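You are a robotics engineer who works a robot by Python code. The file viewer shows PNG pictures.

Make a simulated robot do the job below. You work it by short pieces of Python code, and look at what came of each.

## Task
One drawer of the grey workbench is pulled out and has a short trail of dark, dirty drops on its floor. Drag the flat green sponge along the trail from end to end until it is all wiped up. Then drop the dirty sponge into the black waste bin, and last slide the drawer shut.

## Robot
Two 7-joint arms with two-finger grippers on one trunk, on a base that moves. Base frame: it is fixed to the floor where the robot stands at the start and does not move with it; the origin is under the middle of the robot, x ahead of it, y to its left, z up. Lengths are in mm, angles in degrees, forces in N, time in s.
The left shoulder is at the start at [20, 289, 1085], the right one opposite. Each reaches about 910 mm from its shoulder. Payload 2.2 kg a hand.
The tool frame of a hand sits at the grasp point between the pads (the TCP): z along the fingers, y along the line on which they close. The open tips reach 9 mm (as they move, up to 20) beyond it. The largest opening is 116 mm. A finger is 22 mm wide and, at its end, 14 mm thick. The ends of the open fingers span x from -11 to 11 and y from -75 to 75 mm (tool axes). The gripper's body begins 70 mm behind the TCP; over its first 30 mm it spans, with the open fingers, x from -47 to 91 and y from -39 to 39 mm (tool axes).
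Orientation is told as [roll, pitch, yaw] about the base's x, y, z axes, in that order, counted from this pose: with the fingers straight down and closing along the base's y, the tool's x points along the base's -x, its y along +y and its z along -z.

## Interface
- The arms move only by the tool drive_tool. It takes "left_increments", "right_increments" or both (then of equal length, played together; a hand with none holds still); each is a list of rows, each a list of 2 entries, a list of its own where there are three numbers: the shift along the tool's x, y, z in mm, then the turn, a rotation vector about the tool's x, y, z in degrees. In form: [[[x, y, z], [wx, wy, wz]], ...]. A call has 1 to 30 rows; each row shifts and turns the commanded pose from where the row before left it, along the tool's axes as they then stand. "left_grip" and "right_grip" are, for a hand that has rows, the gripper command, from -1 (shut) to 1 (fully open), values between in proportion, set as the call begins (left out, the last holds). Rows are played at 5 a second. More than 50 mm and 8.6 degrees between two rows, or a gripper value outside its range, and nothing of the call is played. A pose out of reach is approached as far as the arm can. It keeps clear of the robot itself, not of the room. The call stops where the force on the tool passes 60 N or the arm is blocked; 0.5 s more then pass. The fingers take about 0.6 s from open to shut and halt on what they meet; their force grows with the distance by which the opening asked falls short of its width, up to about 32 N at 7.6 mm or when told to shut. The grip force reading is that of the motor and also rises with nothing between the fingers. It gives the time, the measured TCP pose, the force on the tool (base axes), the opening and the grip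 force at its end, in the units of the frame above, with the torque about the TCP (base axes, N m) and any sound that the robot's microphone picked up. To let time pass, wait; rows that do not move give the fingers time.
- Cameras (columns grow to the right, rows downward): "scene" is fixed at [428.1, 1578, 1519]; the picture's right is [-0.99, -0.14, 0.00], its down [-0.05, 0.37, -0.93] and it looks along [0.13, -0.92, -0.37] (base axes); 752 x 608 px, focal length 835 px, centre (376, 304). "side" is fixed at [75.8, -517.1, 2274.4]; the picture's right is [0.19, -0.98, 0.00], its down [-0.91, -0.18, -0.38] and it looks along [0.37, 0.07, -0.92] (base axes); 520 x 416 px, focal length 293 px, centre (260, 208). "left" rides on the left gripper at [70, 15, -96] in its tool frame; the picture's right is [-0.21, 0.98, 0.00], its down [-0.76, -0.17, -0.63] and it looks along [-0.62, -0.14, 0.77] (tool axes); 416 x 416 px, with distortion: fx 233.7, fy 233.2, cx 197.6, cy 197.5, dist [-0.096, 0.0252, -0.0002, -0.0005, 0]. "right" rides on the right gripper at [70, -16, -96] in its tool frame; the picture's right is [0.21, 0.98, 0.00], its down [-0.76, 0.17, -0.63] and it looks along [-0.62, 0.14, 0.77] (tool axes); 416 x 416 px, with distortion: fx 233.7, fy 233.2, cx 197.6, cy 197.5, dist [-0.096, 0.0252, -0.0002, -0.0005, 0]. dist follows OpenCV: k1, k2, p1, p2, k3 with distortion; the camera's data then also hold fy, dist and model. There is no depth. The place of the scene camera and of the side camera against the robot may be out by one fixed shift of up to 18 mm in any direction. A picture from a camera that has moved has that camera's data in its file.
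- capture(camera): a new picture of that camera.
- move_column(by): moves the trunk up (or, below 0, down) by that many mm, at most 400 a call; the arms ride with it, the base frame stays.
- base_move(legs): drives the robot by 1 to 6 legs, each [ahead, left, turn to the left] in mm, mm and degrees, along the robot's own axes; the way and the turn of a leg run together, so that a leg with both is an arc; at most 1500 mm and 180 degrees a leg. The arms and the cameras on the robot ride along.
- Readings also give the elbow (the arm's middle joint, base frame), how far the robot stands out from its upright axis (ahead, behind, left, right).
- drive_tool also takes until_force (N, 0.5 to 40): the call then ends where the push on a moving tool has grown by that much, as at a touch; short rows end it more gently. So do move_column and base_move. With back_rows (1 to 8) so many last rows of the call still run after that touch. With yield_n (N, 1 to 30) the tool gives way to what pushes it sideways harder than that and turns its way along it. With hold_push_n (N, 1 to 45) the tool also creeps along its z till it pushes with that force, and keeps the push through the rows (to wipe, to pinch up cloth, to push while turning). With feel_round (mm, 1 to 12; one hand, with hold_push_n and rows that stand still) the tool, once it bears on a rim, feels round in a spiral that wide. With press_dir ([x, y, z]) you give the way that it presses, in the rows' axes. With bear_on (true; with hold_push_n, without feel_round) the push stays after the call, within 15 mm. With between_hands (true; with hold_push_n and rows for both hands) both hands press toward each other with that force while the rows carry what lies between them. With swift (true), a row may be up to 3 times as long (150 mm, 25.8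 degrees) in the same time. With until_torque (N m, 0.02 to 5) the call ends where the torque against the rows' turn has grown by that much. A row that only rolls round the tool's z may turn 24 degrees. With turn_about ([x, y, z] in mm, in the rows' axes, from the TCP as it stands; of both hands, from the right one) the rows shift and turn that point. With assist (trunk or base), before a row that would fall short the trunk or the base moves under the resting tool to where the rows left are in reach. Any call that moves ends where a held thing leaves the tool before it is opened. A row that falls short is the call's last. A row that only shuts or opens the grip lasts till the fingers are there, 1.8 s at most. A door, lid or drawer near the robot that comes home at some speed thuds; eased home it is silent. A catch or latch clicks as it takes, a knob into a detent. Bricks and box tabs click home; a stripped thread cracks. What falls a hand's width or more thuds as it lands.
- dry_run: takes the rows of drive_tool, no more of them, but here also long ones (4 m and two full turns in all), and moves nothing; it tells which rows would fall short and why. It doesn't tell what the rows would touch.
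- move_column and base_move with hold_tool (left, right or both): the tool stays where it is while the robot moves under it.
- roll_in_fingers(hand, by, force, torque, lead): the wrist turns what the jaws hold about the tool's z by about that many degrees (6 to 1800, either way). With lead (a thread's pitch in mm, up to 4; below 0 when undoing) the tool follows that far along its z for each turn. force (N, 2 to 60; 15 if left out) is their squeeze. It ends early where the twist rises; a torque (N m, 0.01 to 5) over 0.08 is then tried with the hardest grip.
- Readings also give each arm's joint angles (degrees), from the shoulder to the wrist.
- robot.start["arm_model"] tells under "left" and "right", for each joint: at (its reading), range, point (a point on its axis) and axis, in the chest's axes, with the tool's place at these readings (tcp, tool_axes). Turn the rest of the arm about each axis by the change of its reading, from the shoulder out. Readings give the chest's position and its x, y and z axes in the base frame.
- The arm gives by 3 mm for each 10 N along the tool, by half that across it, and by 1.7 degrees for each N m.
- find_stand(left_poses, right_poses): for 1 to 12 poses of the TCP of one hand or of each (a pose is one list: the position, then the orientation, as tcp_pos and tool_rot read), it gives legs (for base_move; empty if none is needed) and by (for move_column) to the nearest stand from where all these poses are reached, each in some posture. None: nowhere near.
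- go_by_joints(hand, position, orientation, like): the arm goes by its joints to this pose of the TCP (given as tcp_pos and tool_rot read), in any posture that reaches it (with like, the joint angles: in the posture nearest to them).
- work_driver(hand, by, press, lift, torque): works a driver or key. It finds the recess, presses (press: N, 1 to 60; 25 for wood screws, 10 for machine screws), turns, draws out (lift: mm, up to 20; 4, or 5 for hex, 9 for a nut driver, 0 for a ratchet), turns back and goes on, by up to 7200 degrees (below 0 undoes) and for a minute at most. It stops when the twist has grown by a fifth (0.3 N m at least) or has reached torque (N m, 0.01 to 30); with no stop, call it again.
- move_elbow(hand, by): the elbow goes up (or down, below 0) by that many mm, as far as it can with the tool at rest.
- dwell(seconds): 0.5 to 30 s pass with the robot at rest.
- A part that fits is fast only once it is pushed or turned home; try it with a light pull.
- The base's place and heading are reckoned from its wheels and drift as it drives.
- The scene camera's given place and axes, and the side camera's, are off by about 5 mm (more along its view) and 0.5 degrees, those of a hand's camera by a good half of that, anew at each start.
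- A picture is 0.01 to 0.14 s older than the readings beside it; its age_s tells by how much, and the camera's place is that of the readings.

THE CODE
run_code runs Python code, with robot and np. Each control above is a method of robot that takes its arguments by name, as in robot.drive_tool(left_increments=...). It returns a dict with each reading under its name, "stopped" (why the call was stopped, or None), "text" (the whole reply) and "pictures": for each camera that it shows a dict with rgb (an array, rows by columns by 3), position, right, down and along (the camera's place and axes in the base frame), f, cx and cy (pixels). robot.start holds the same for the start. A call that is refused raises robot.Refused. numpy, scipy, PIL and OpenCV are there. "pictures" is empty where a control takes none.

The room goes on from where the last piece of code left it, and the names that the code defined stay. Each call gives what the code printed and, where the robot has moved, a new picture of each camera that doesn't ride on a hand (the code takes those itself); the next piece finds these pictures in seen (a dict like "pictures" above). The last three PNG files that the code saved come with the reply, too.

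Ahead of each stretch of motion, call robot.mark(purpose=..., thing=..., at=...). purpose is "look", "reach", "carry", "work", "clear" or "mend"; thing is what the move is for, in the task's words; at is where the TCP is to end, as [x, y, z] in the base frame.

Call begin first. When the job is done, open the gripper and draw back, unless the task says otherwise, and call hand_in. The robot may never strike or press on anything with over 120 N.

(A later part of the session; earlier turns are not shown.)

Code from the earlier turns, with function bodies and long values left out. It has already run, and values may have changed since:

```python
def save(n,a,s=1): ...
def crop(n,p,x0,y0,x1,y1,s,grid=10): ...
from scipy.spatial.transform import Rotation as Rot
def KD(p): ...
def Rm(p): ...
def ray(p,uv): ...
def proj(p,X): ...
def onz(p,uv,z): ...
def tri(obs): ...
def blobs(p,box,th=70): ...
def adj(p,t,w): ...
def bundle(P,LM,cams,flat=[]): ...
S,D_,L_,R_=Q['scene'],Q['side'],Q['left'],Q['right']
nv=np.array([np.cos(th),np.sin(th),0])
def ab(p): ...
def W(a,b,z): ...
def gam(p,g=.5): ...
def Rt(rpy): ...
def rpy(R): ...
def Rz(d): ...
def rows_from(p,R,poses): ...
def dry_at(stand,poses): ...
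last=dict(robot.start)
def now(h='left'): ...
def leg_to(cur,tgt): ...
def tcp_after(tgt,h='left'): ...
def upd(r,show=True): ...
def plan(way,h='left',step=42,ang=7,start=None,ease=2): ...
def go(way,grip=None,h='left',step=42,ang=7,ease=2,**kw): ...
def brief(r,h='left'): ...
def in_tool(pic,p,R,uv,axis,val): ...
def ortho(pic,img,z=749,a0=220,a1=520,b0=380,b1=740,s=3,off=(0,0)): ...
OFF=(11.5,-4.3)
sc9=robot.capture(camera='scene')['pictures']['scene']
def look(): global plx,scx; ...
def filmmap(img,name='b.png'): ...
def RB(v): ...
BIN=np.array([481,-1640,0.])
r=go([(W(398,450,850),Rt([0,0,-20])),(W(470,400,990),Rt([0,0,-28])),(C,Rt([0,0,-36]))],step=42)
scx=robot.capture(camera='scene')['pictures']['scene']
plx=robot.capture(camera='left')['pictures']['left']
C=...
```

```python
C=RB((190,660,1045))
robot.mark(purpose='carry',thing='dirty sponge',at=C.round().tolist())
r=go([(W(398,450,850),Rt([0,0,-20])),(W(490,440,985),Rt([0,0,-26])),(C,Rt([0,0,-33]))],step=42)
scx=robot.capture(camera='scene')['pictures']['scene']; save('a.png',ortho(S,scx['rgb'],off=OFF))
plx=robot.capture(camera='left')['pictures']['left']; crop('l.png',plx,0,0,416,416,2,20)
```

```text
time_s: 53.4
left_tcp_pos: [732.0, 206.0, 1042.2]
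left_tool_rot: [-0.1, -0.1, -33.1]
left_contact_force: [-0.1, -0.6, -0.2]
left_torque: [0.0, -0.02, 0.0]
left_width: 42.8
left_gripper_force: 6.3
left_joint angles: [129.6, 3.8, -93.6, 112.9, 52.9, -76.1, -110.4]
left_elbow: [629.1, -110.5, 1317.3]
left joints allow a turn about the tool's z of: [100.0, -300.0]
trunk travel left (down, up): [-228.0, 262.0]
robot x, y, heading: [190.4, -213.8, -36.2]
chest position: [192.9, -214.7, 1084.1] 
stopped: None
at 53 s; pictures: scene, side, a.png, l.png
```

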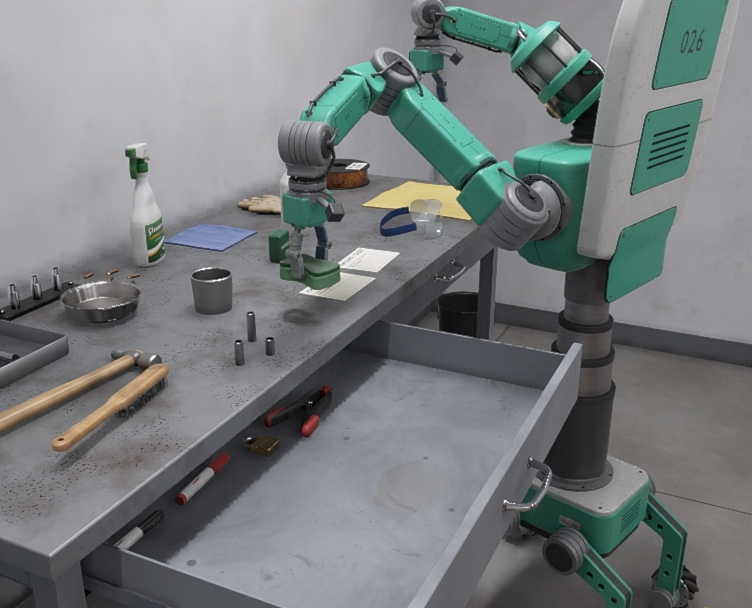

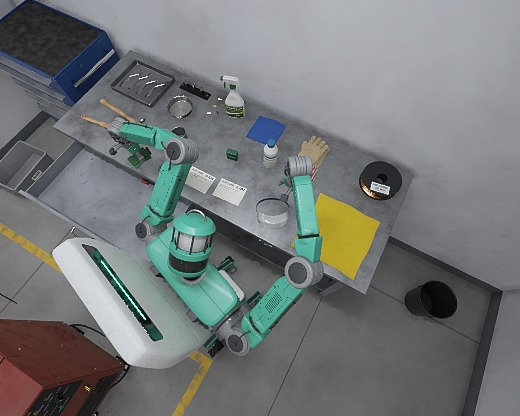

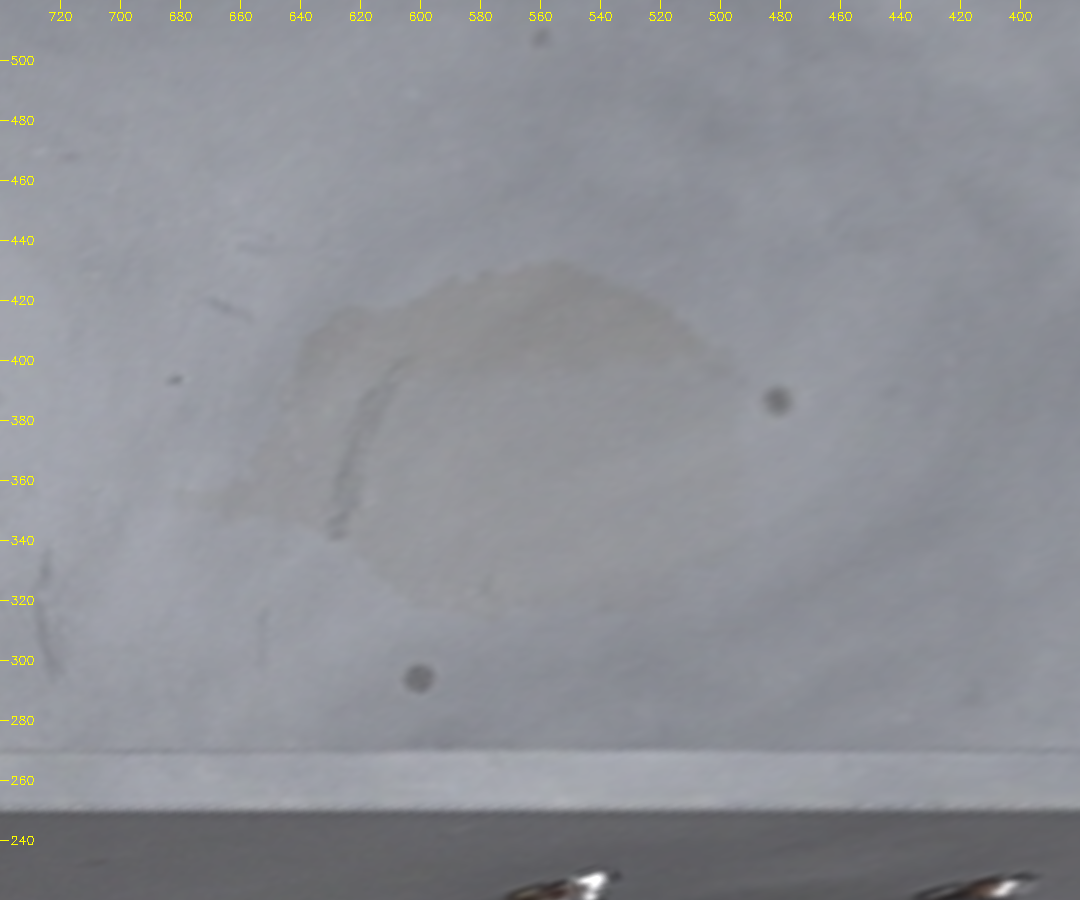

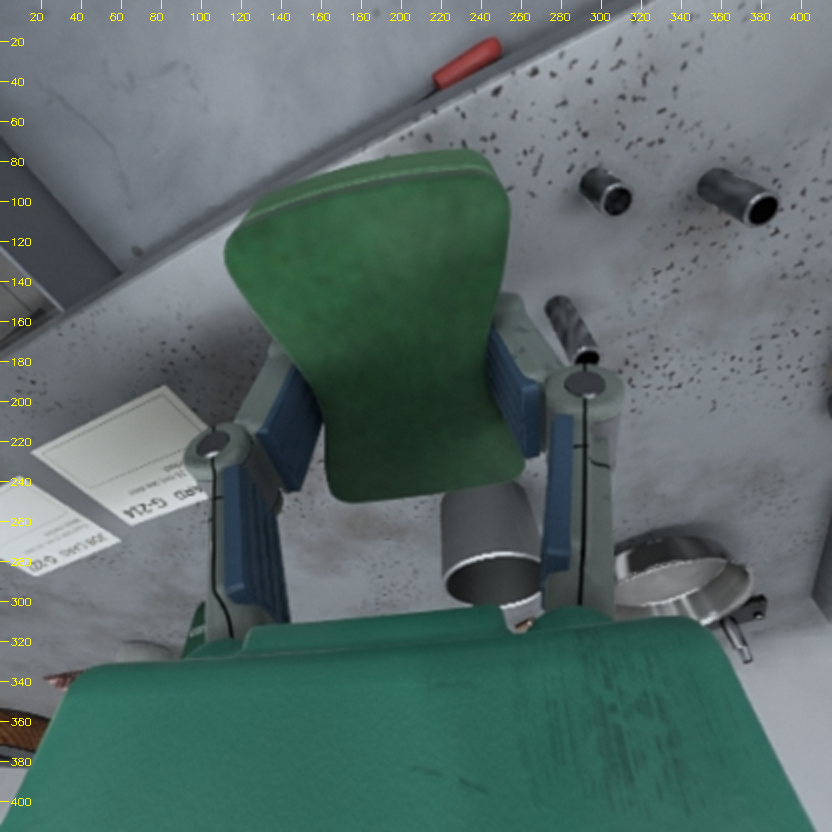

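```python
for q in [(-100,-1200),(300,-1700),(0,-1600),(-200,-800)]: print(q,proj(S,W(*q,0)).round(),proj(D_,W(*q,0)).round())
cur=np.array(last['robot x, y, heading'],float)
w1=np.r_[W(195,-880,0)[:2],-36.2]; w2=np.r_[W(345,-1255,0)[:2],-70]
legs=[leg_to(cur,w1),leg_to(w1,w2)]; print(legs)
robot.mark(purpose='carry',thing='dirty sponge',at=tcp_after(w2))
r=upd(robot.base_move(legs=legs))
plx=robot.capture(camera='left')['pictures']['left']; crop('l.png',plx,0,0,416,416,2,20)
prx=robot.capture(camera='right')['pictures']['right']; crop('r.png',prx,0,0,416,416,2,20)
```

```text
(-100, -1200) [730. 440.] [334. 438.]
(300, -1700) [637. 362.] [430. 419.]
(0, -1600) [710. 387.] [400. 460.]
(-200, -800) [755. 509.] [271. 418.]
[[180.182543168752, -714.9933006102978, 0.0], [343.30585383022225, -223.78623640334075, -33.8]]
time_s: 60.2
left_tcp_pos: [630.2, -1270.7, 1043.2]
left_tool_rot: [-0.1, 0.1, -67.6]
left_contact_force: [-0.5, -0.7, -0.3]
left_torque: [0.0, -0.02, 0.02]
left_width: 42.8
left_gripper_force: 6.8
left_joint angles: [129.7, 3.7, -93.6, 112.9, 52.8, -76.2, -110.4]
left_elbow: [366.2, -1470.4, 1315.6]
right_tcp_pos: [73.2, -1812.3, 1216.6]
right_tool_rot: [-0.1, 0.0, -70.4]
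right_contact_force: [-0.5, -0.4, -0.1]
right_torque: [0.02, 0.04, 0.02]
right_width: 114.2
right_gripper_force: 0.0
right_joint angles: [129.9, 4.8, 79.3, 56.3, 127.2, 106.2, -126.9]
right_elbow: [-226.5, -1690.2, 1314.1]
trunk travel left (down, up): [-228.0, 262.0]
robot x, y, heading: [-55.2, -1307.3, -70.4]
stands out: [574.0, 310.0, 711.0, 363.0]
chest position: [-52.5, -1310.7, 1083.6]
chest axes: [[0.3351, -0.9422, -0.0038], [0.9422, 0.3351, -0.0024], [0.0035, -0.0028, 1.0]]
at 60 s; pictures: scene, side, l.png, r.png
```

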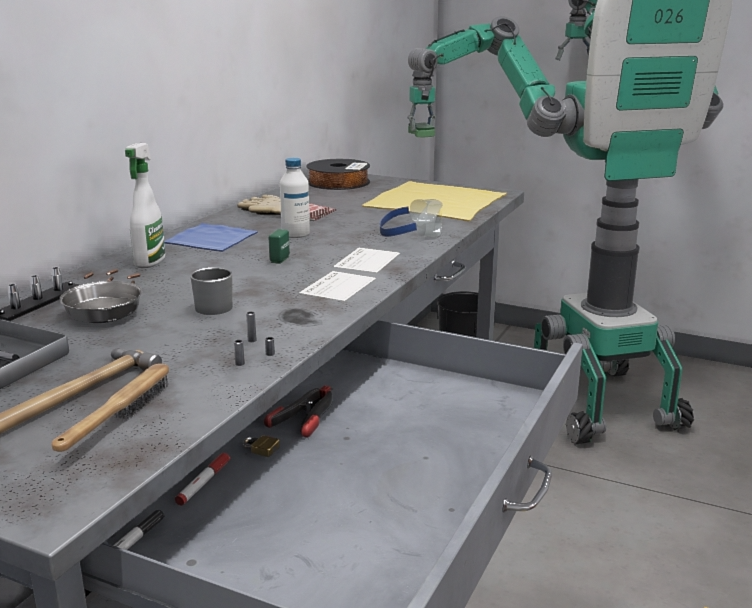

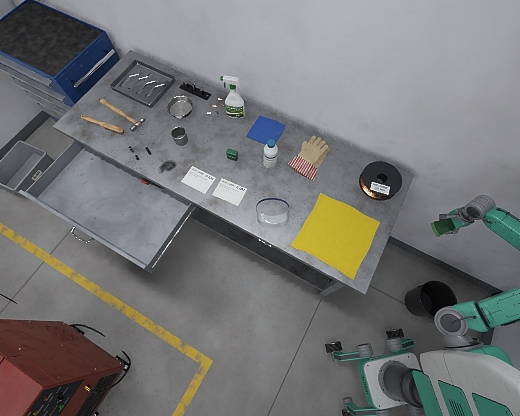

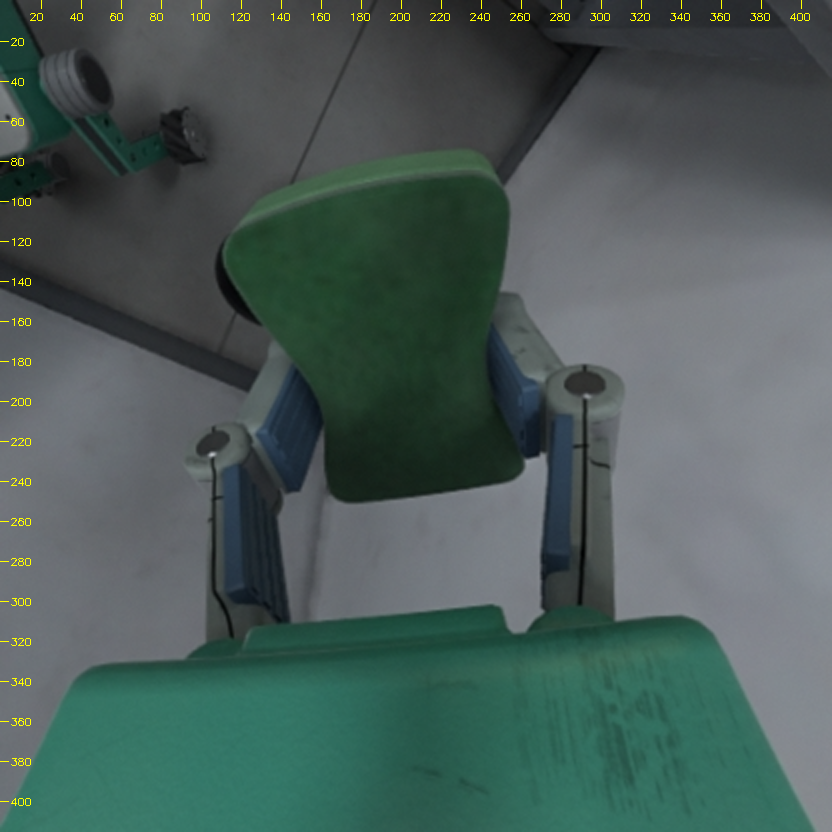

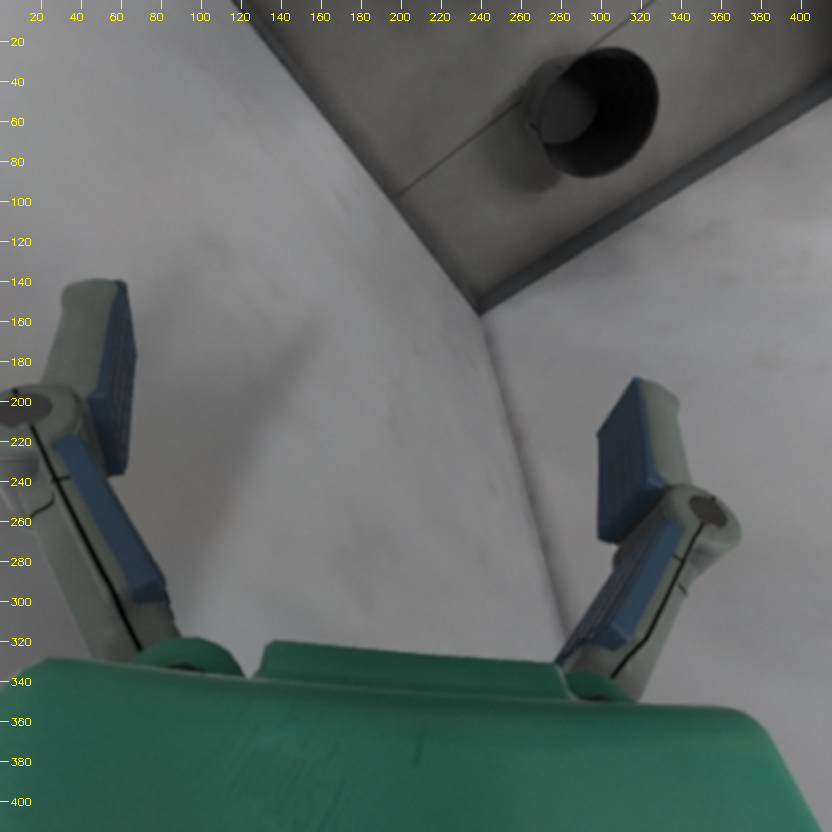

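```python
side2=seen['side']
pts=np.array([onz(prx,uv,258) for uv in [(305,23),(329,46),(292,88),(270,65),(319,74),(281,37),(322,30),(276,82)]])
A=np.c_[2*pts[:,:2],np.ones(len(pts))]; s=np.linalg.lstsq(A,(pts[:,:2]**2).sum(1),rcond=None)[0]
BINo=np.r_[s[:2],0]; print(BINo,np.sqrt(s[2]+s[0]**2+s[1]**2),ab(BINo))
print('corner',ab(onz(prx,(239,148),0)),ab(onz(prx,(124,0),0)),ab(onz(prx,(415,34),0)))
print('left cam rim',[np.linalg.norm((onz(plx,uv,258)-BINo)[:2]) for uv in [(107.5,135),(114,150),(128,161)]])
for z in (430,400,370,340):
  for tilt in (0,10):
    d=BINo[:2]-RB((20,289,0))[:2]; d/=np.linalg.norm(d); ax=np.array([d[1],-d[0],0])
    Rb=Rot.from_rotvec(ax*np.radians(tilt)).as_matrix()@Rt([0,0,-60])
    way=[(BINo+[40,110,880],Rt([0,0,-65])),(BINo+[0,5,600],Rb),(BINo+[0,0,z],Rb)]
    print(z,tilt,Rb[:,2].round(2),robot.dry_run(left_increments=plan(way,step=46))['text'])
```

```text
[  449.0571308  -1641.91613377     0.        ] 118.92400130133204 [  934.5 -1422.8     0. ]
corner [ 1249.9 -1888.6     0. ] [  305.4 -1861.9     0. ] [1280.2 -862.4    0. ]
left cam rim [np.float64(125.95055073480992), np.float64(124.87904375054786), np.float64(124.5188302834826)]
430 0 [ 0.  0. -1.] every row is in reach
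430 10 [ 0.08 -0.15 -0.98] every row is in reach
400 0 [ 0.  0. -1.] every row is in reach
400 10 [ 0.08 -0.15 -0.98] every row is in reach
370 0 [ 0.  0. -1.] every row is in reach
370 10 [ 0.08 -0.15 -0.98] every row is in reach
340 0 [ 0.  0. -1.] left hand would fall short: row 22 (row 22: the arm is stretched; short by 11.0 mm and 0.0 degrees; the last pose is in reach with the trunk moved by -100.0 mm; with assist the robot looks for a place from which the rows are in reach)
340 10 [ 0.08 -0.15 -0.98] every row is in reach
at 60 s; pictures: scene, side
```

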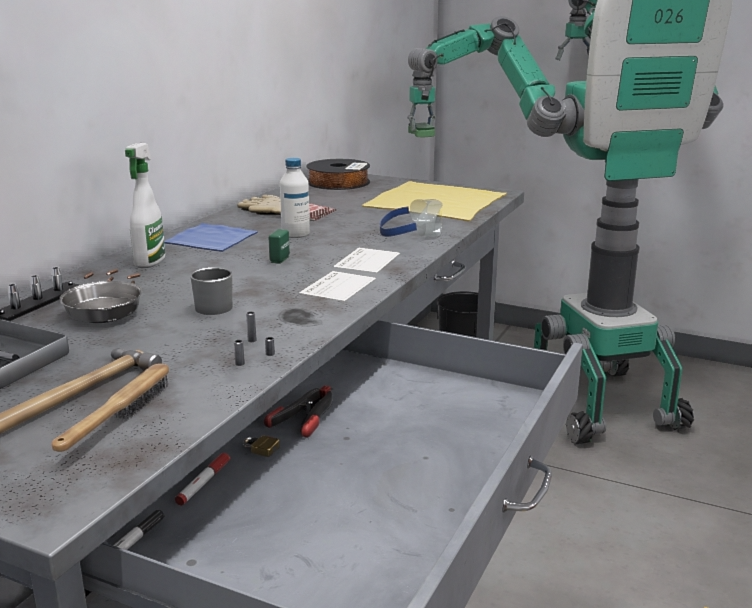

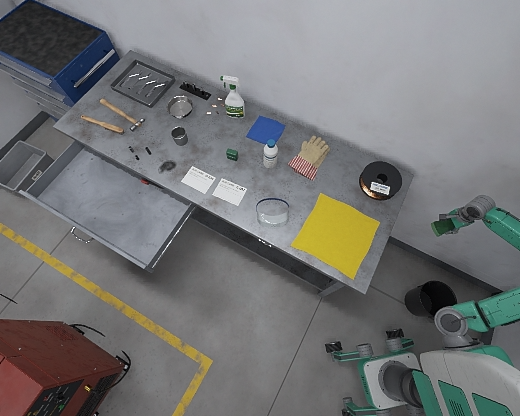

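```python
Rb=Rot.from_rotvec(ax*np.radians(6)).as_matrix()@Rt([0,0,-60])
E=BINo+[-2,0,372]
robot.mark(purpose='carry',thing='dirty sponge',at=E.round().tolist())
r=go([(BINo+[40,110,880],Rt([0,0,-65])),(BINo+[0,5,600],Rb),(E,Rb)],step=46)
plx=robot.capture(camera='left')['pictures']['left']; crop('l.png',gam(plx,.7),0,0,416,416,2,20)
prx=robot.capture(camera='right')['pictures']['right']; crop('r.png',gam(prx,.7),200,0,416,140,5,20)
```

```text
time_s: 66.6
left_tcp_pos: [448.3, -1641.3, 372.4]
left_tool_rot: [-0.3, -6.2, -60.0]
left_contact_force: [-0.4, 0.0, -0.7]
left_torque: [0.01, 0.01, -0.03]
left_width: 42.8
left_gripper_force: 6.5
left_joint angles: [60.5, -3.8, -26.9, 45.0, 70.3, -19.7, -39.5]
left_elbow: [312.9, -1517.4, 881.1]
left joints allow a turn about the tool's z of: [210.0, -210.0]
trunk travel left (down, up): [-228.0, 262.0]
robot x, y, heading: [-55.0, -1307.3, -70.4]
chest position: [-53.4, -1311.6, 1084.4] 
stopped: None
at 67 s; pictures: scene, side, l.png, r.png
```

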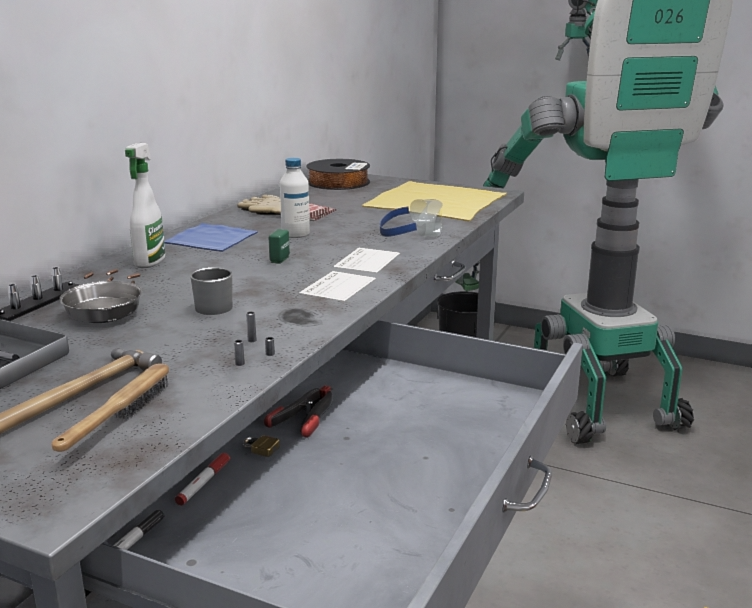

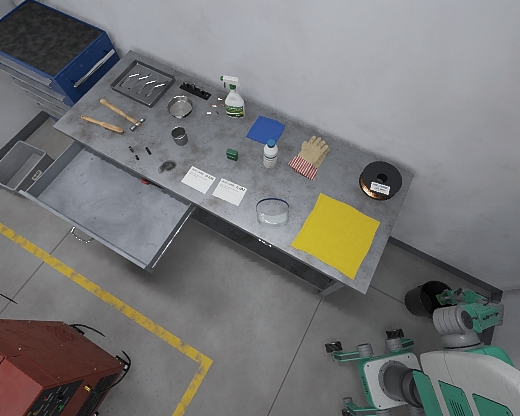

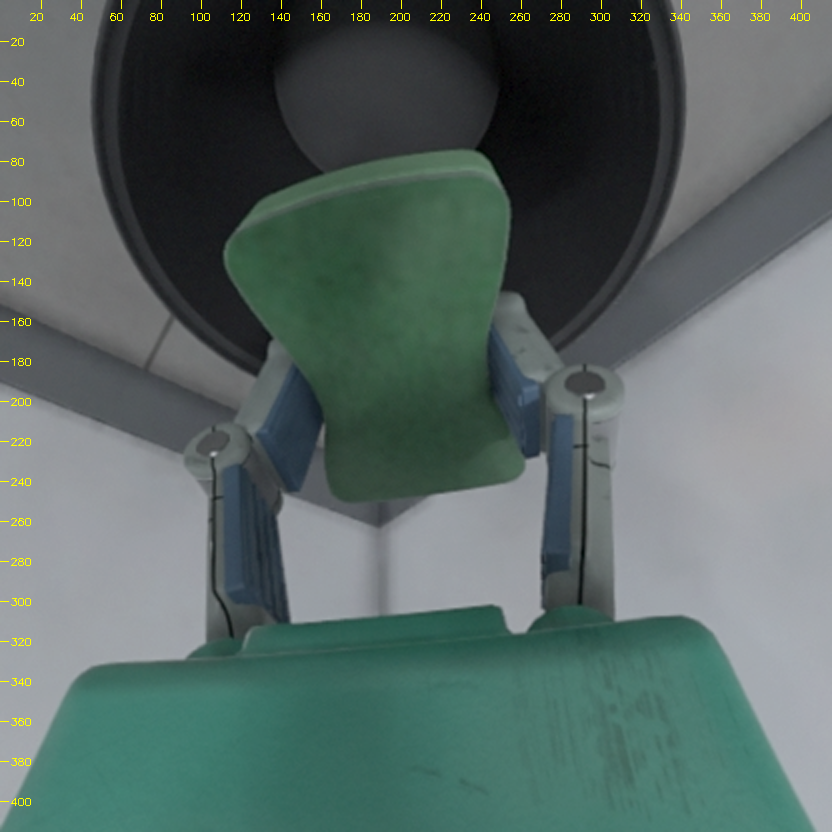

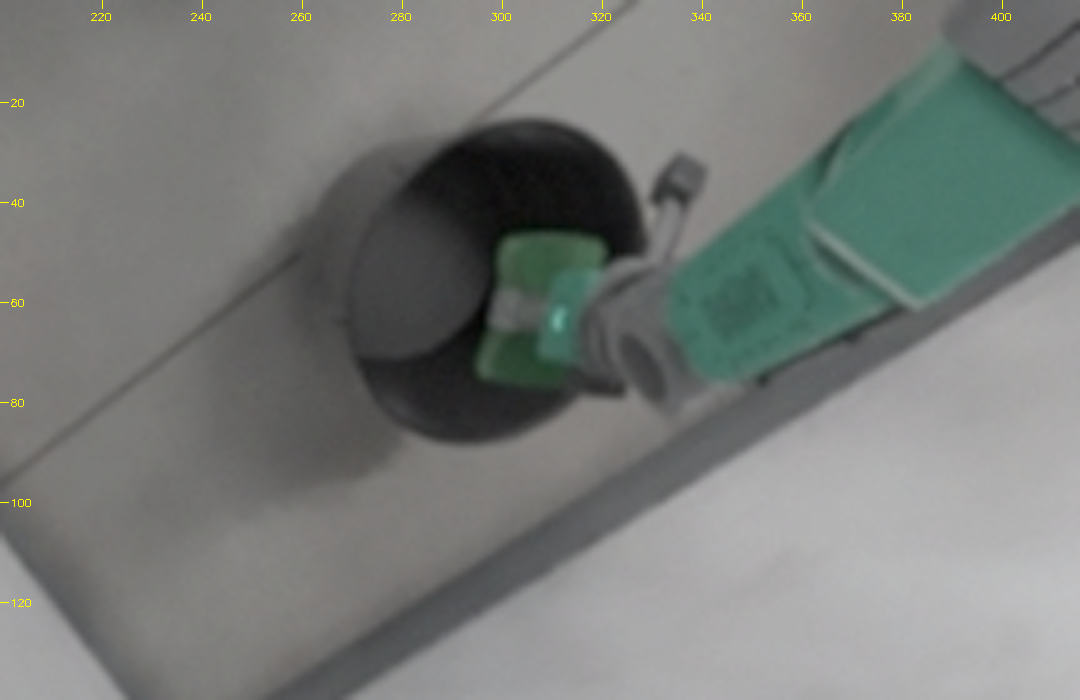

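```python
scx=robot.capture(camera='scene')['pictures']['scene']; save('a.png',ortho(S,scx['rgb'],off=OFF)); filmmap(scx['rgb'])
print([round(float(np.linalg.norm((onz(plx,uv,258)-now()[0])[:2]))) for uv in [(45,50),(342,50),(90,158),(305,154)]])
crop('c.png',scx,150,340,560,608,2.6,20)
```

```text
700  680  660  640  620  600  580  560  540  520  500  480  460
 440   -3   -2    7    2   -1    0    4    2    1   -3   -3    0    0
 425   -1   -1    0   -1    0    6   10    9    8    2    3    1    0
 410    0   -2    2   -3    6   13   12   16   14   12   -3    3   -2
 395    1    4   -1    1    4    5    0    5    5   -2    2   -1    0
 380    1    0    1    7  -13 -333   -6 -322   -4 -314    3   -2    1
 365    2    0    0    0    1 -786    2 -707   -7 -699    3    2    6
 350    5    3    0   10    0    5    4    7    5    5    9   -3    0
 335    3   -1   -1    2    5    9    1    9    8   10    4    5    2
 320    6    4   -2    0    1    4    4    5   -1    0   -3   -5    3
 305    2    0    4    1    1    0    0   -2    2    0   -5    0   -2
[125, 122, 129, 130]
at 67 s; pictures: a.png, b.png, c.png
```

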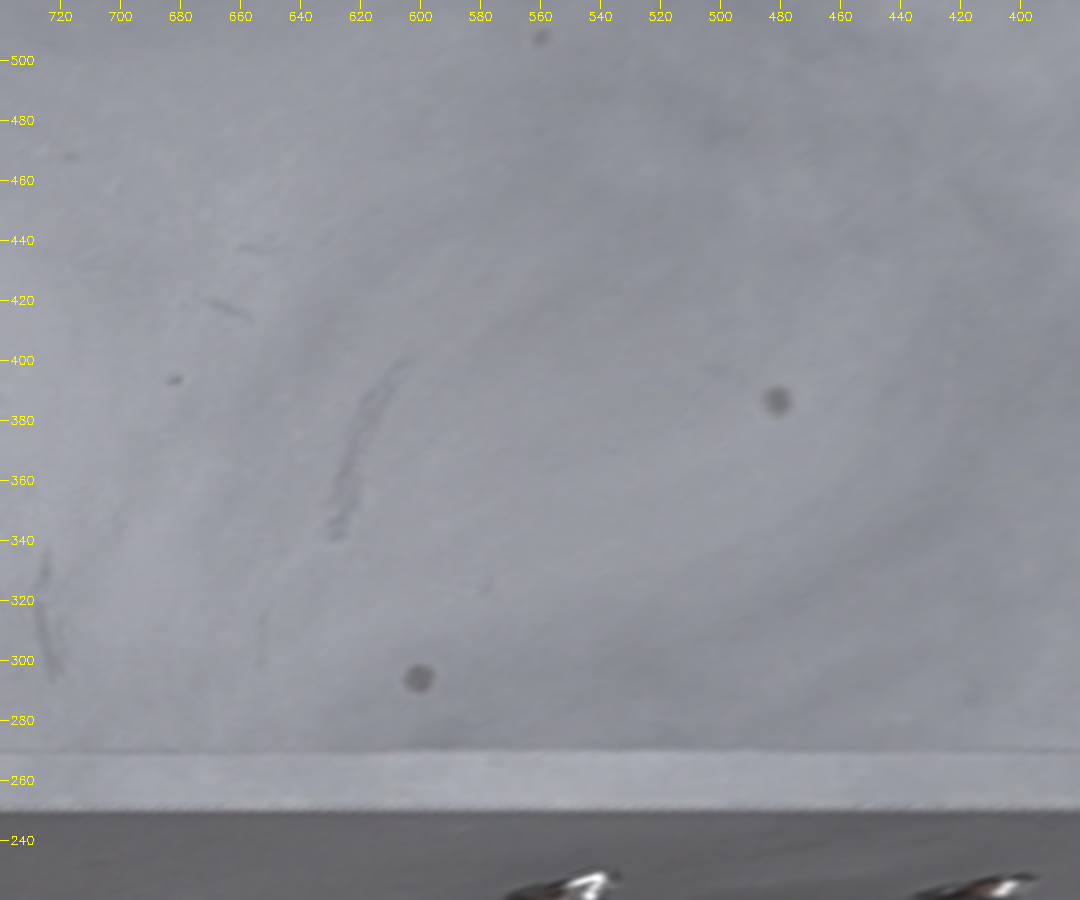

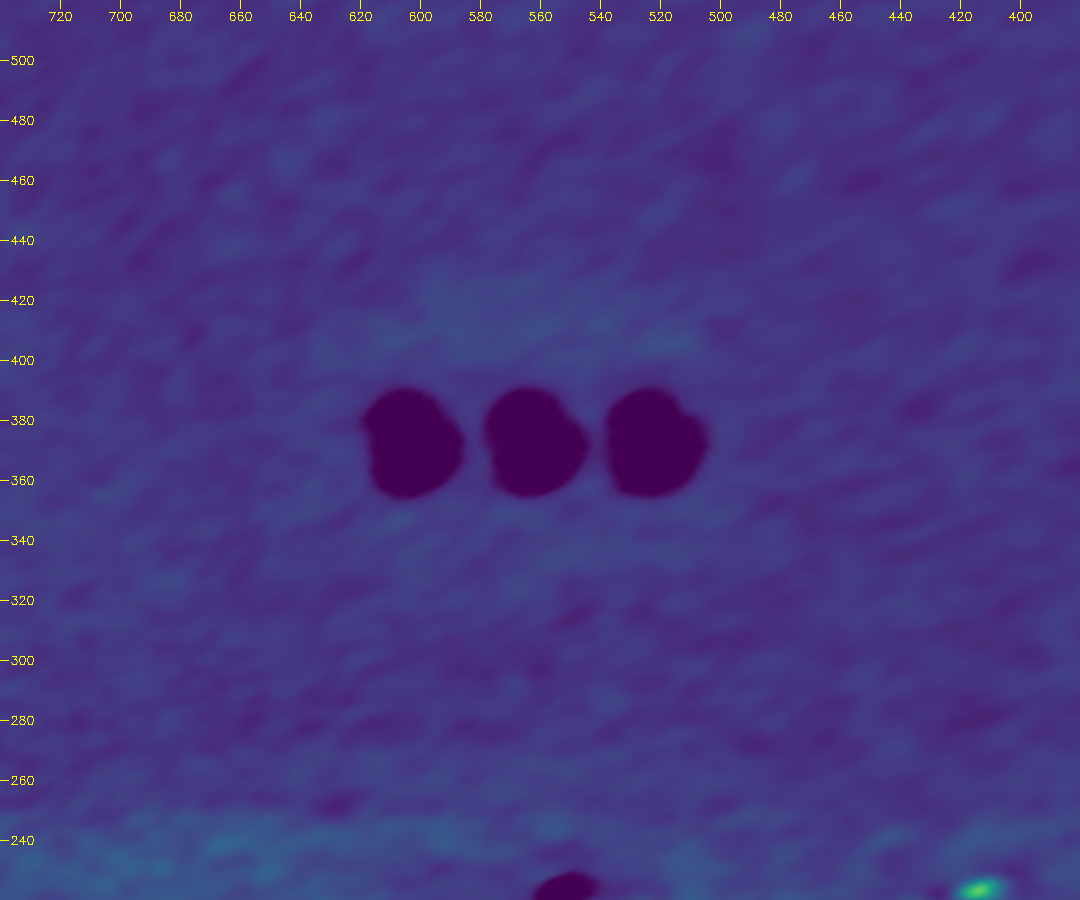

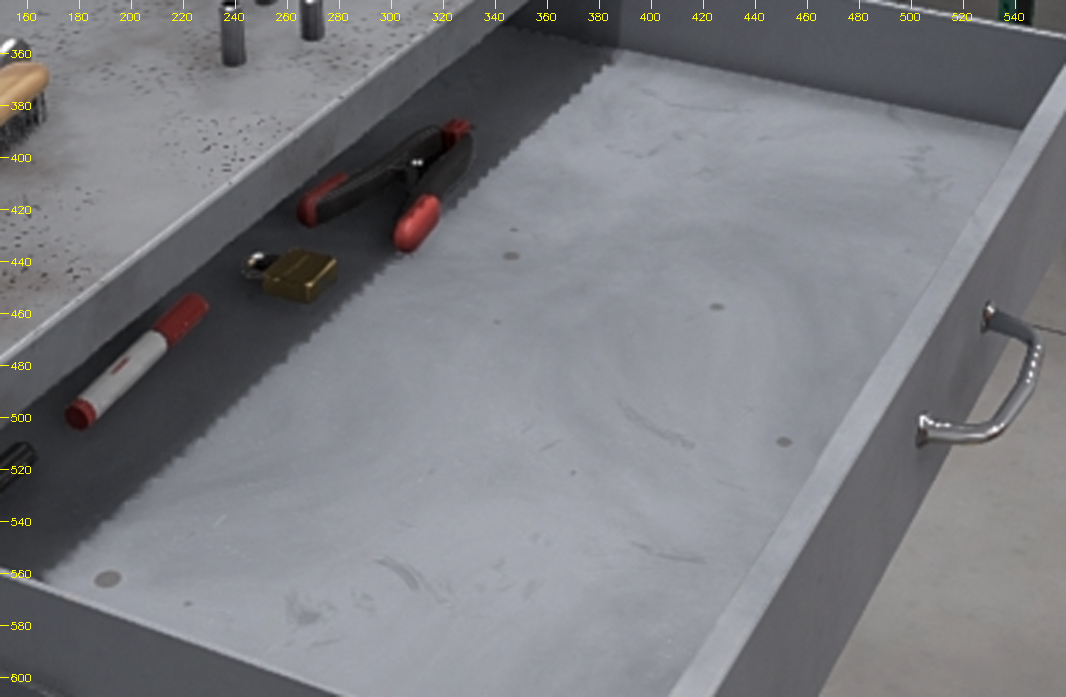

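```python
robot.mark(purpose='clear',thing='dirty sponge',at=E.round().tolist())
r=upd(robot.drive_tool(left_increments=[[[0,0,0],[0,0,0]]],left_grip=0.7),False); brief(r)
plx=robot.capture(camera='left')['pictures']['left']; crop('l.png',gam(plx,.7),0,0,416,416,2,20)
sd=robot.capture(camera='side')['pictures']['side']; crop('b.png',gam(sd,.8),0,200,300,416,4,20)
print('welder',[ab(onz(D_,uv,z)) for uv,z in [((62,321),70),((125,366),70),((127,368),0),((105,336),0),((16,303),0),((97,415),70)]])
print('handle feet',[ (lambda o,d: ab(o+d*(194.6-o@nv)/(d@nv)))(*ray(S,uv)) for uv in [(529.5,461.5),(505,505),(577,398)]])
print('handle bar',[ab(onz(D_,uv,800)) for uv in [(72,232),(85,242),(78,237)]],[ab(onz(S,uv,800)) for uv in [(549,475),(535,502)]])
print('front top',[ab(onz(D_,uv,858)) for uv in [(18,191.5),(143.5,268.5)]], ab(onz(S,(424,607),858)))
print('shut drawer handle feet',[ab(onz(S,uv,800)) for uv in [(452.5,262),(435,277)]])
```

```text
time_s: 67.6
left_tcp_pos: [448.5, -1641.2, 372.0]
left_tool_rot: [-0.4, -6.1, -59.8]
left_contact_force: [-1.0, -0.8, -0.3]
left_mean force: [-0.09, -0.06, -0.22]
left_torque: [0.01, -0.03, 0.0]
left_width: 96.8
left_gripper_force: 0.0
left_joint angles: [60.3, -3.8, -27.3, 44.6, 69.9, -20.2, -38.7]
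left_elbow: [315.4, -1518.4, 880.7]
left joints allow a turn about the tool's z of: [210.0, -210.0]
trunk travel left (down, up): [-228.0, 262.0]
robot x, y, heading: [-55.0, -1307.3, -70.4]
chest position: [-53.4, -1311.7, 1084.4]
heard: thud 
stopped: None
welder [array([-400.7,  760.7,   70. ]), array([-405.2,  196. ,   70. ]), array([-428.4,  197.5,    0. ]), array([-346.2,  462.3,    0. ]), array([-493.9, 1185.4,    0. ]), array([-706.4,  174.9,   70. ])]
handle feet [array([194.6, 490.2, 794.1]), array([194.6, 619. , 793.5]), array([194.6, 140. , 739.8])]
handle bar [array([162.1, 616.9, 800. ]), array([154.1, 520. , 800. ]), array([156.8, 570.4, 800. ])] [array([154.8, 523.6, 800. ]), array([154.9, 601.9, 800. ])]
front top [array([194.9, 984.2, 858. ]), array([194.3, 145. , 858. ])] [193.8 934.  858. ]
shut drawer handle feet [array([ 648.9, -363.6,  800. ]), array([ 646.9, -233.5,  800. ])]
at 68 s; pictures: scene, side, l.png, b.png
```

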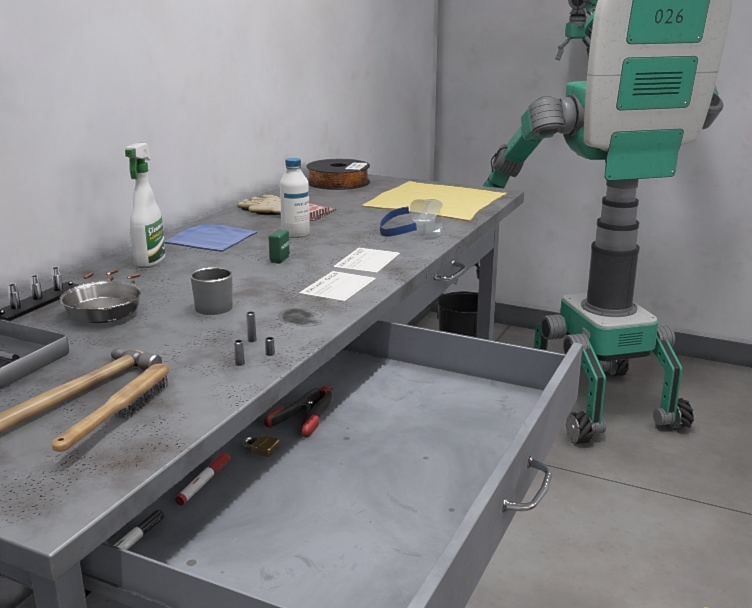

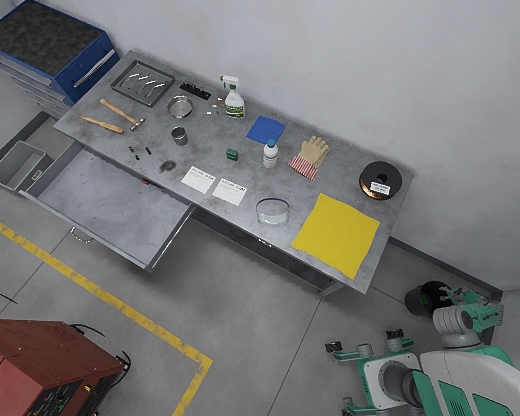

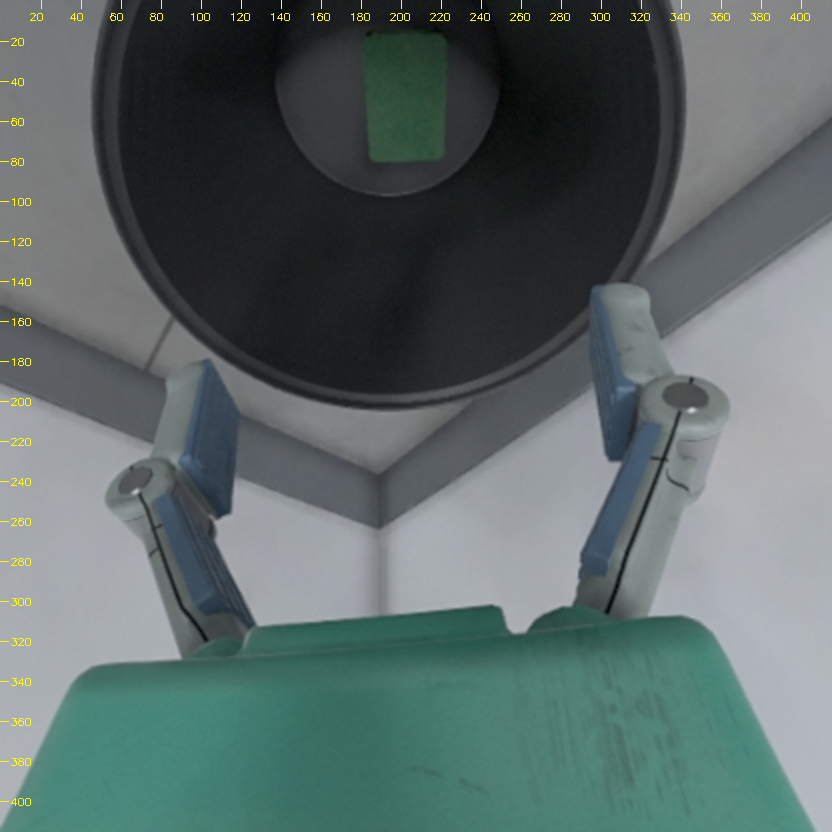

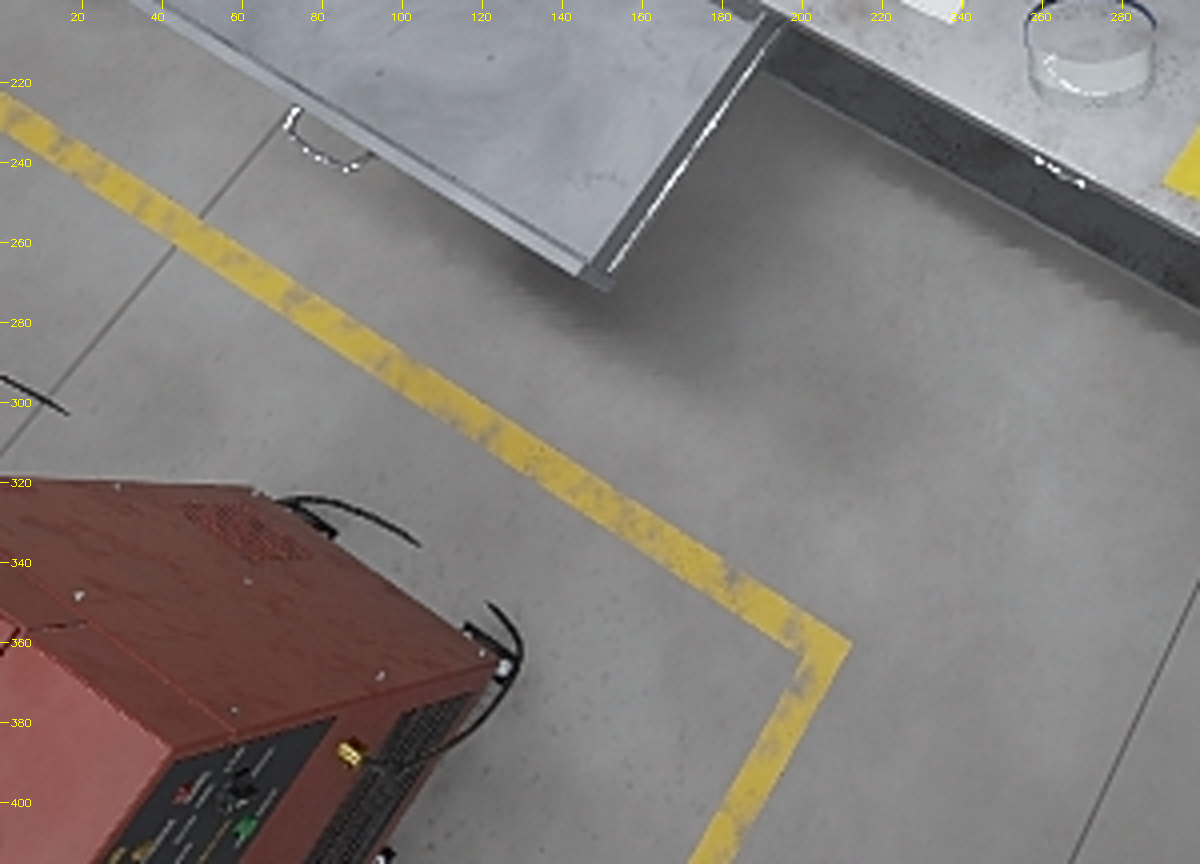

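```python
AM=robot.start['arm_model']['left']; lim=np.array(AM['range'])
def fk(q):
    R=np.eye(3);t=np.zeros(3);pts=[];axs=[]
    for i in range(7):
        pt=np.array(AM['point'][i]);a=np.array(AM['axis'][i]);a=a/np.linalg.norm(a)
        pts.append(R@pt+t);axs.append(R@a)
        Ri=Rot.from_rotvec(a*np.radians(q[i]-AM['at'][i])).as_matrix()
        t=R@(pt-Ri@pt)+t;R=R@Ri
    o=np.array([4,3,1084.])
    return R@np.array(AM['tcp'])+t+o,R@np.array(AM['tool_axes']).T,np.array(pts)+o,np.array(axs)
def sim(q,rows):
    q=np.array(q,float);p,R=fk(q)[:2];out=[]
    for d,w in rows:
        p0,R0_=p,R
        for f in (.33,.66,1):
            p=p0+R0_@np.array(d)*f;R=R0_@Rot.from_rotvec(np.array(w)*f,degrees=True).as_matrix()
            for it in range(3):
                pc,Rc,pts,axs=fk(q)
                J=np.r_[np.cross(axs,pc-pts).T/300,axs.T]
                e=np.r_[(p-pc)/300,Rot.from_matrix(R@Rc.T).as_rotvec()]
                q=np.clip(q+np.degrees(J.T@np.linalg.solve(J@J.T+1e-4*np.eye(6),e)),lim[:,0]+2,lim[:,1]-2)
        out.append(q.copy())
    return np.array(out)
tests=[([160.3,3.3,-18.9,76.0,3.4,-84.1,-19.3],[129.5,29.8,-13.3,46.7,-7.7,-76.9,-58.9]),([150,48.5,-90.9,131.7,90.5,-30.8,-163.5],[129.6,3.8,-93.6,112.9,52.9,-76.1,-110.4]),([129.7,3.7,-93.6,112.9,52.8,-76.2,-110.4],[60.5,-3.8,-26.9,45,70.3,-19.7,-39.5]),([152.2,52.7,-99.3,129.7,88.8,-35.7,-167.7],[144.9,71.2,-104.6,81.1,64.8,-56.2,-129.9])]
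for a,b in tests:
    o=sim(a,plan([fk(b)[:2]],start=fk(a)[:2]))[-1]; print(o.round(),b,fk(o)[2][3].round(),fk(b)[2][3].round())
print('shut bar',ab(onz(D_,(265.5,242.5),794)),'feet',[ab(onz(S,uv,794)) for uv in [(452.5,262),(435,277)]])
print('welder top',[ab(onz(D_,(43,387),z)) for z in (800,900,1000)])
```

```text
[129.  30. -13.  47.  -8. -77. -59.] [129.5, 29.8, -13.3, 46.7, -7.7, -76.9, -58.9] [ 279.  477. 1262.] [ 279.  477. 1262.]
[ 135.    4.  -90.  113.   48.  -72. -107.] [129.6, 3.8, -93.6, 112.9, 52.9, -76.1, -110.4] [ 274.  344. 1342.] [ 296.  345. 1318.]
[ 58.  -8. -40.  45.  85. -25. -42.] [60.5, -3.8, -26.9, 45, 70.3, -19.7, -39.5] [315. 260. 873.] [324. 280. 883.]
[ 145.   71. -104.   81.   65.  -56. -130.] [144.9, 71.2, -104.6, 81.1, 64.8, -56.2, -129.9] [  64.  644. 1163.] [  64.  644. 1163.]
shut bar [ 610.3 -297.9  794. ] feet [array([ 655. , -380.2,  794. ]), array([ 652.9, -249.1,  794. ])]
welder top [array([-430.5,  233.4,  800. ]), array([-385.3,  185.4,  900. ]), array([-340.1,  137.4, 1000. ])]
at 68 s; pictures: none, as the robot has not moved
```

```python
q0=np.array(last['left_joint angles'],float)
def to_rob(st,Pab):  # st=(a,b,heading rel. to bench)
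    return Rz(-st[2])@(np.array(Pab,float)-[st[0],st[1],0])
def to_ab(st,Pr): return Rz(st[2])@np.array(Pr,float)+[st[0],st[1],0]
def dbox(P_,lo,hi): return np.linalg.norm(np.maximum(0,np.maximum(np.array(lo)-P_,P_-np.array(hi))),axis=-1)
def armpts(q):
    p,R,pts,_=fk(q); return np.r_[np.linspace(pts[1],pts[3],6),np.linspace(pts[3],pts[5],6),np.linspace(pts[5],p-R[:,2]*70,3)]
BENCH=((592,-812,740),(1290,1084,901)); WELD=((-1000,180,0),(-390,770,900))
def DRW(a): return ((a,140,735),(700,985,858))
stb=(372,-1255,-51.5)
for st in [(60,-80,18),(80,-80,25),(100,-80,30),(110,-60,35)]:
  for yaw in (0,15):
    Rp=Rt([0,-78,yaw-st[2]]); bp=440
    pre=to_rob(st,(80,bp,790))
    r1=plan([((440,420,560),Rt([0,-35,0])),(pre,Rp)],start=fk(q0)[:2],step=45)
    r2=plan([(to_rob(st,(640,bp,790)),Rp)],start=(pre,Rp),step=60,ease=0)
    Q1=sim(q0,r1);Q2=sim(Q1[-1],r2)
    c1=min(dbox(np.array([to_ab(stb,x) for x in armpts(q)]),*BENCH).min() for q in Q1)
    c2=min(dbox(np.array([to_ab(st,x) for x in armpts(q)]),*WELD).min() for q in Q2)
    c3=min(dbox(np.array([to_ab(st,x) for x in armpts(q)[:12]]),*DRW(max(195,to_ab(st,fk(q)[0])[0]+19))).min() for q in np.r_[Q1[-1:],Q2])
    print(st,yaw,pre.round(),'clear bench',c1.round(),'weld',c2.round(),'drawer',c3.round(),'\n  q',Q1[-1].round(),Q2[4].round(),Q2[-1].round(),'\n  elbow',[to_ab(st,fk(q)[2][3]).round().tolist() for q in (Q1[-1],Q2[4],Q2[-1])],len(r1+r2))
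    print('  ',robot.dry_run(left_increments=r1+r2)['text'])
```

```text
(60, -80, 18) 0 [180. 488. 790.] clear bench 66.0 weld 259.0 drawer 222.0 
  q [  52.  115.   46.  128. -117.   58.  -15.] [ 71.  84.  60. 124. -65.  39. -44.] [ 76.  47.  69.  83. -46.  28. -42.] 
  elbow [[-227.0, 489.0, 1150.0], [-71.0, 561.0, 1051.0], [161.0, 516.0, 1012.0]] 25
   every row is in reach
(60, -80, 18) 15 [180. 488. 790.] clear bench 81.0 weld 266.0 drawer 215.0 
  q [ 52. 111.  40. 134. -98.  67. -31.] [ 71.  79.  58. 129. -46.  60. -57.] [ 78.  43.  67.  87. -23.  46. -57.] 
  elbow [[-216.0, 500.0, 1135.0], [-38.0, 563.0, 1039.0], [183.0, 503.0, 1013.0]] 25
   every row is in reach
(80, -80, 25) 0 [220. 471. 790.] clear bench 89.0 weld 241.0 drawer 222.0 
  q [  50.  111.   55.  127. -119.   52.  -11.] [ 68.  78.  67. 121. -65.  34. -45.] [ 73.  39.  74.  78. -48.  23. -44.] 
  elbow [[-258.0, 467.0, 1142.0], [-91.0, 547.0, 1036.0], [146.0, 500.0, 994.0]] 24
   every row is in reach
(80, -80, 25) 15 [220. 471. 790.] clear bench 97.0 weld 246.0 drawer 215.0 
  q [ 49. 108.  49. 134. -98.  60. -30.] [ 67.  73.  65. 127. -45.  54. -60.] [ 74.  36.  73.  83. -24.  41. -62.] 
  elbow [[-250.0, 475.0, 1130.0], [-64.0, 549.0, 1023.0], [165.0, 489.0, 993.0]] 24
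   every row is in reach
(100, -80, 30) 0 [243. 460. 790.] clear bench 98.0 weld 226.0 drawer 222.0 
  q [  53.  110.   57.  126. -124.   47.   -6.] [ 70.  74.  66. 120. -66.  32. -44.] [ 74.  35.  74.  76. -51.  21. -41.] 
  elbow [[-280.0, 441.0, 1132.0], [-100.0, 535.0, 1031.0], [143.0, 490.0, 991.0]] 24
   every row is in reach
(100, -80, 30) 15 [243. 460. 790.] clear bench 103.0 weld 224.0 drawer 215.0 
  q [  55.  109.   50.  133. -101.   52.  -27.] [ 71.  69.  62. 125. -45.  52. -60.] [ 76.  31.  70.  81. -25.  40. -60.] 
  elbow [[-281.0, 442.0, 1123.0], [-71.0, 538.0, 1023.0], [164.0, 479.0, 997.0]] 24
   every row is in reach
(110, -60, 35) 0 [262. 427. 790.] clear bench 116.0 weld 204.0 drawer 222.0 
  q [  56.  107.   58.  128. -126.   42.   -5.] [ 72.  68.  65. 120. -62.  32. -48.] [ 74.  28.  73.  74. -50.  21. -43.] 
  elbow [[-306.0, 437.0, 1117.0], [-103.0, 543.0, 1022.0], [141.0, 490.0, 987.0]] 25
   every row is in reach
(110, -60, 35) 15 [262. 427. 790.] clear bench 120.0 weld 205.0 drawer 215.0 
  q [  59.  106.   50.  134. -100.   47.  -30.] [ 73.  63.  61. 125. -43.  53. -62.] [ 76.  24.  69.  79. -24.  40. -61.] 
  elbow [[-306.0, 438.0, 1107.0], [-73.0, 546.0, 1015.0], [162.0, 479.0, 994.0]] 24
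   every row is in reach
at 68 s; pictures: scene, side
```

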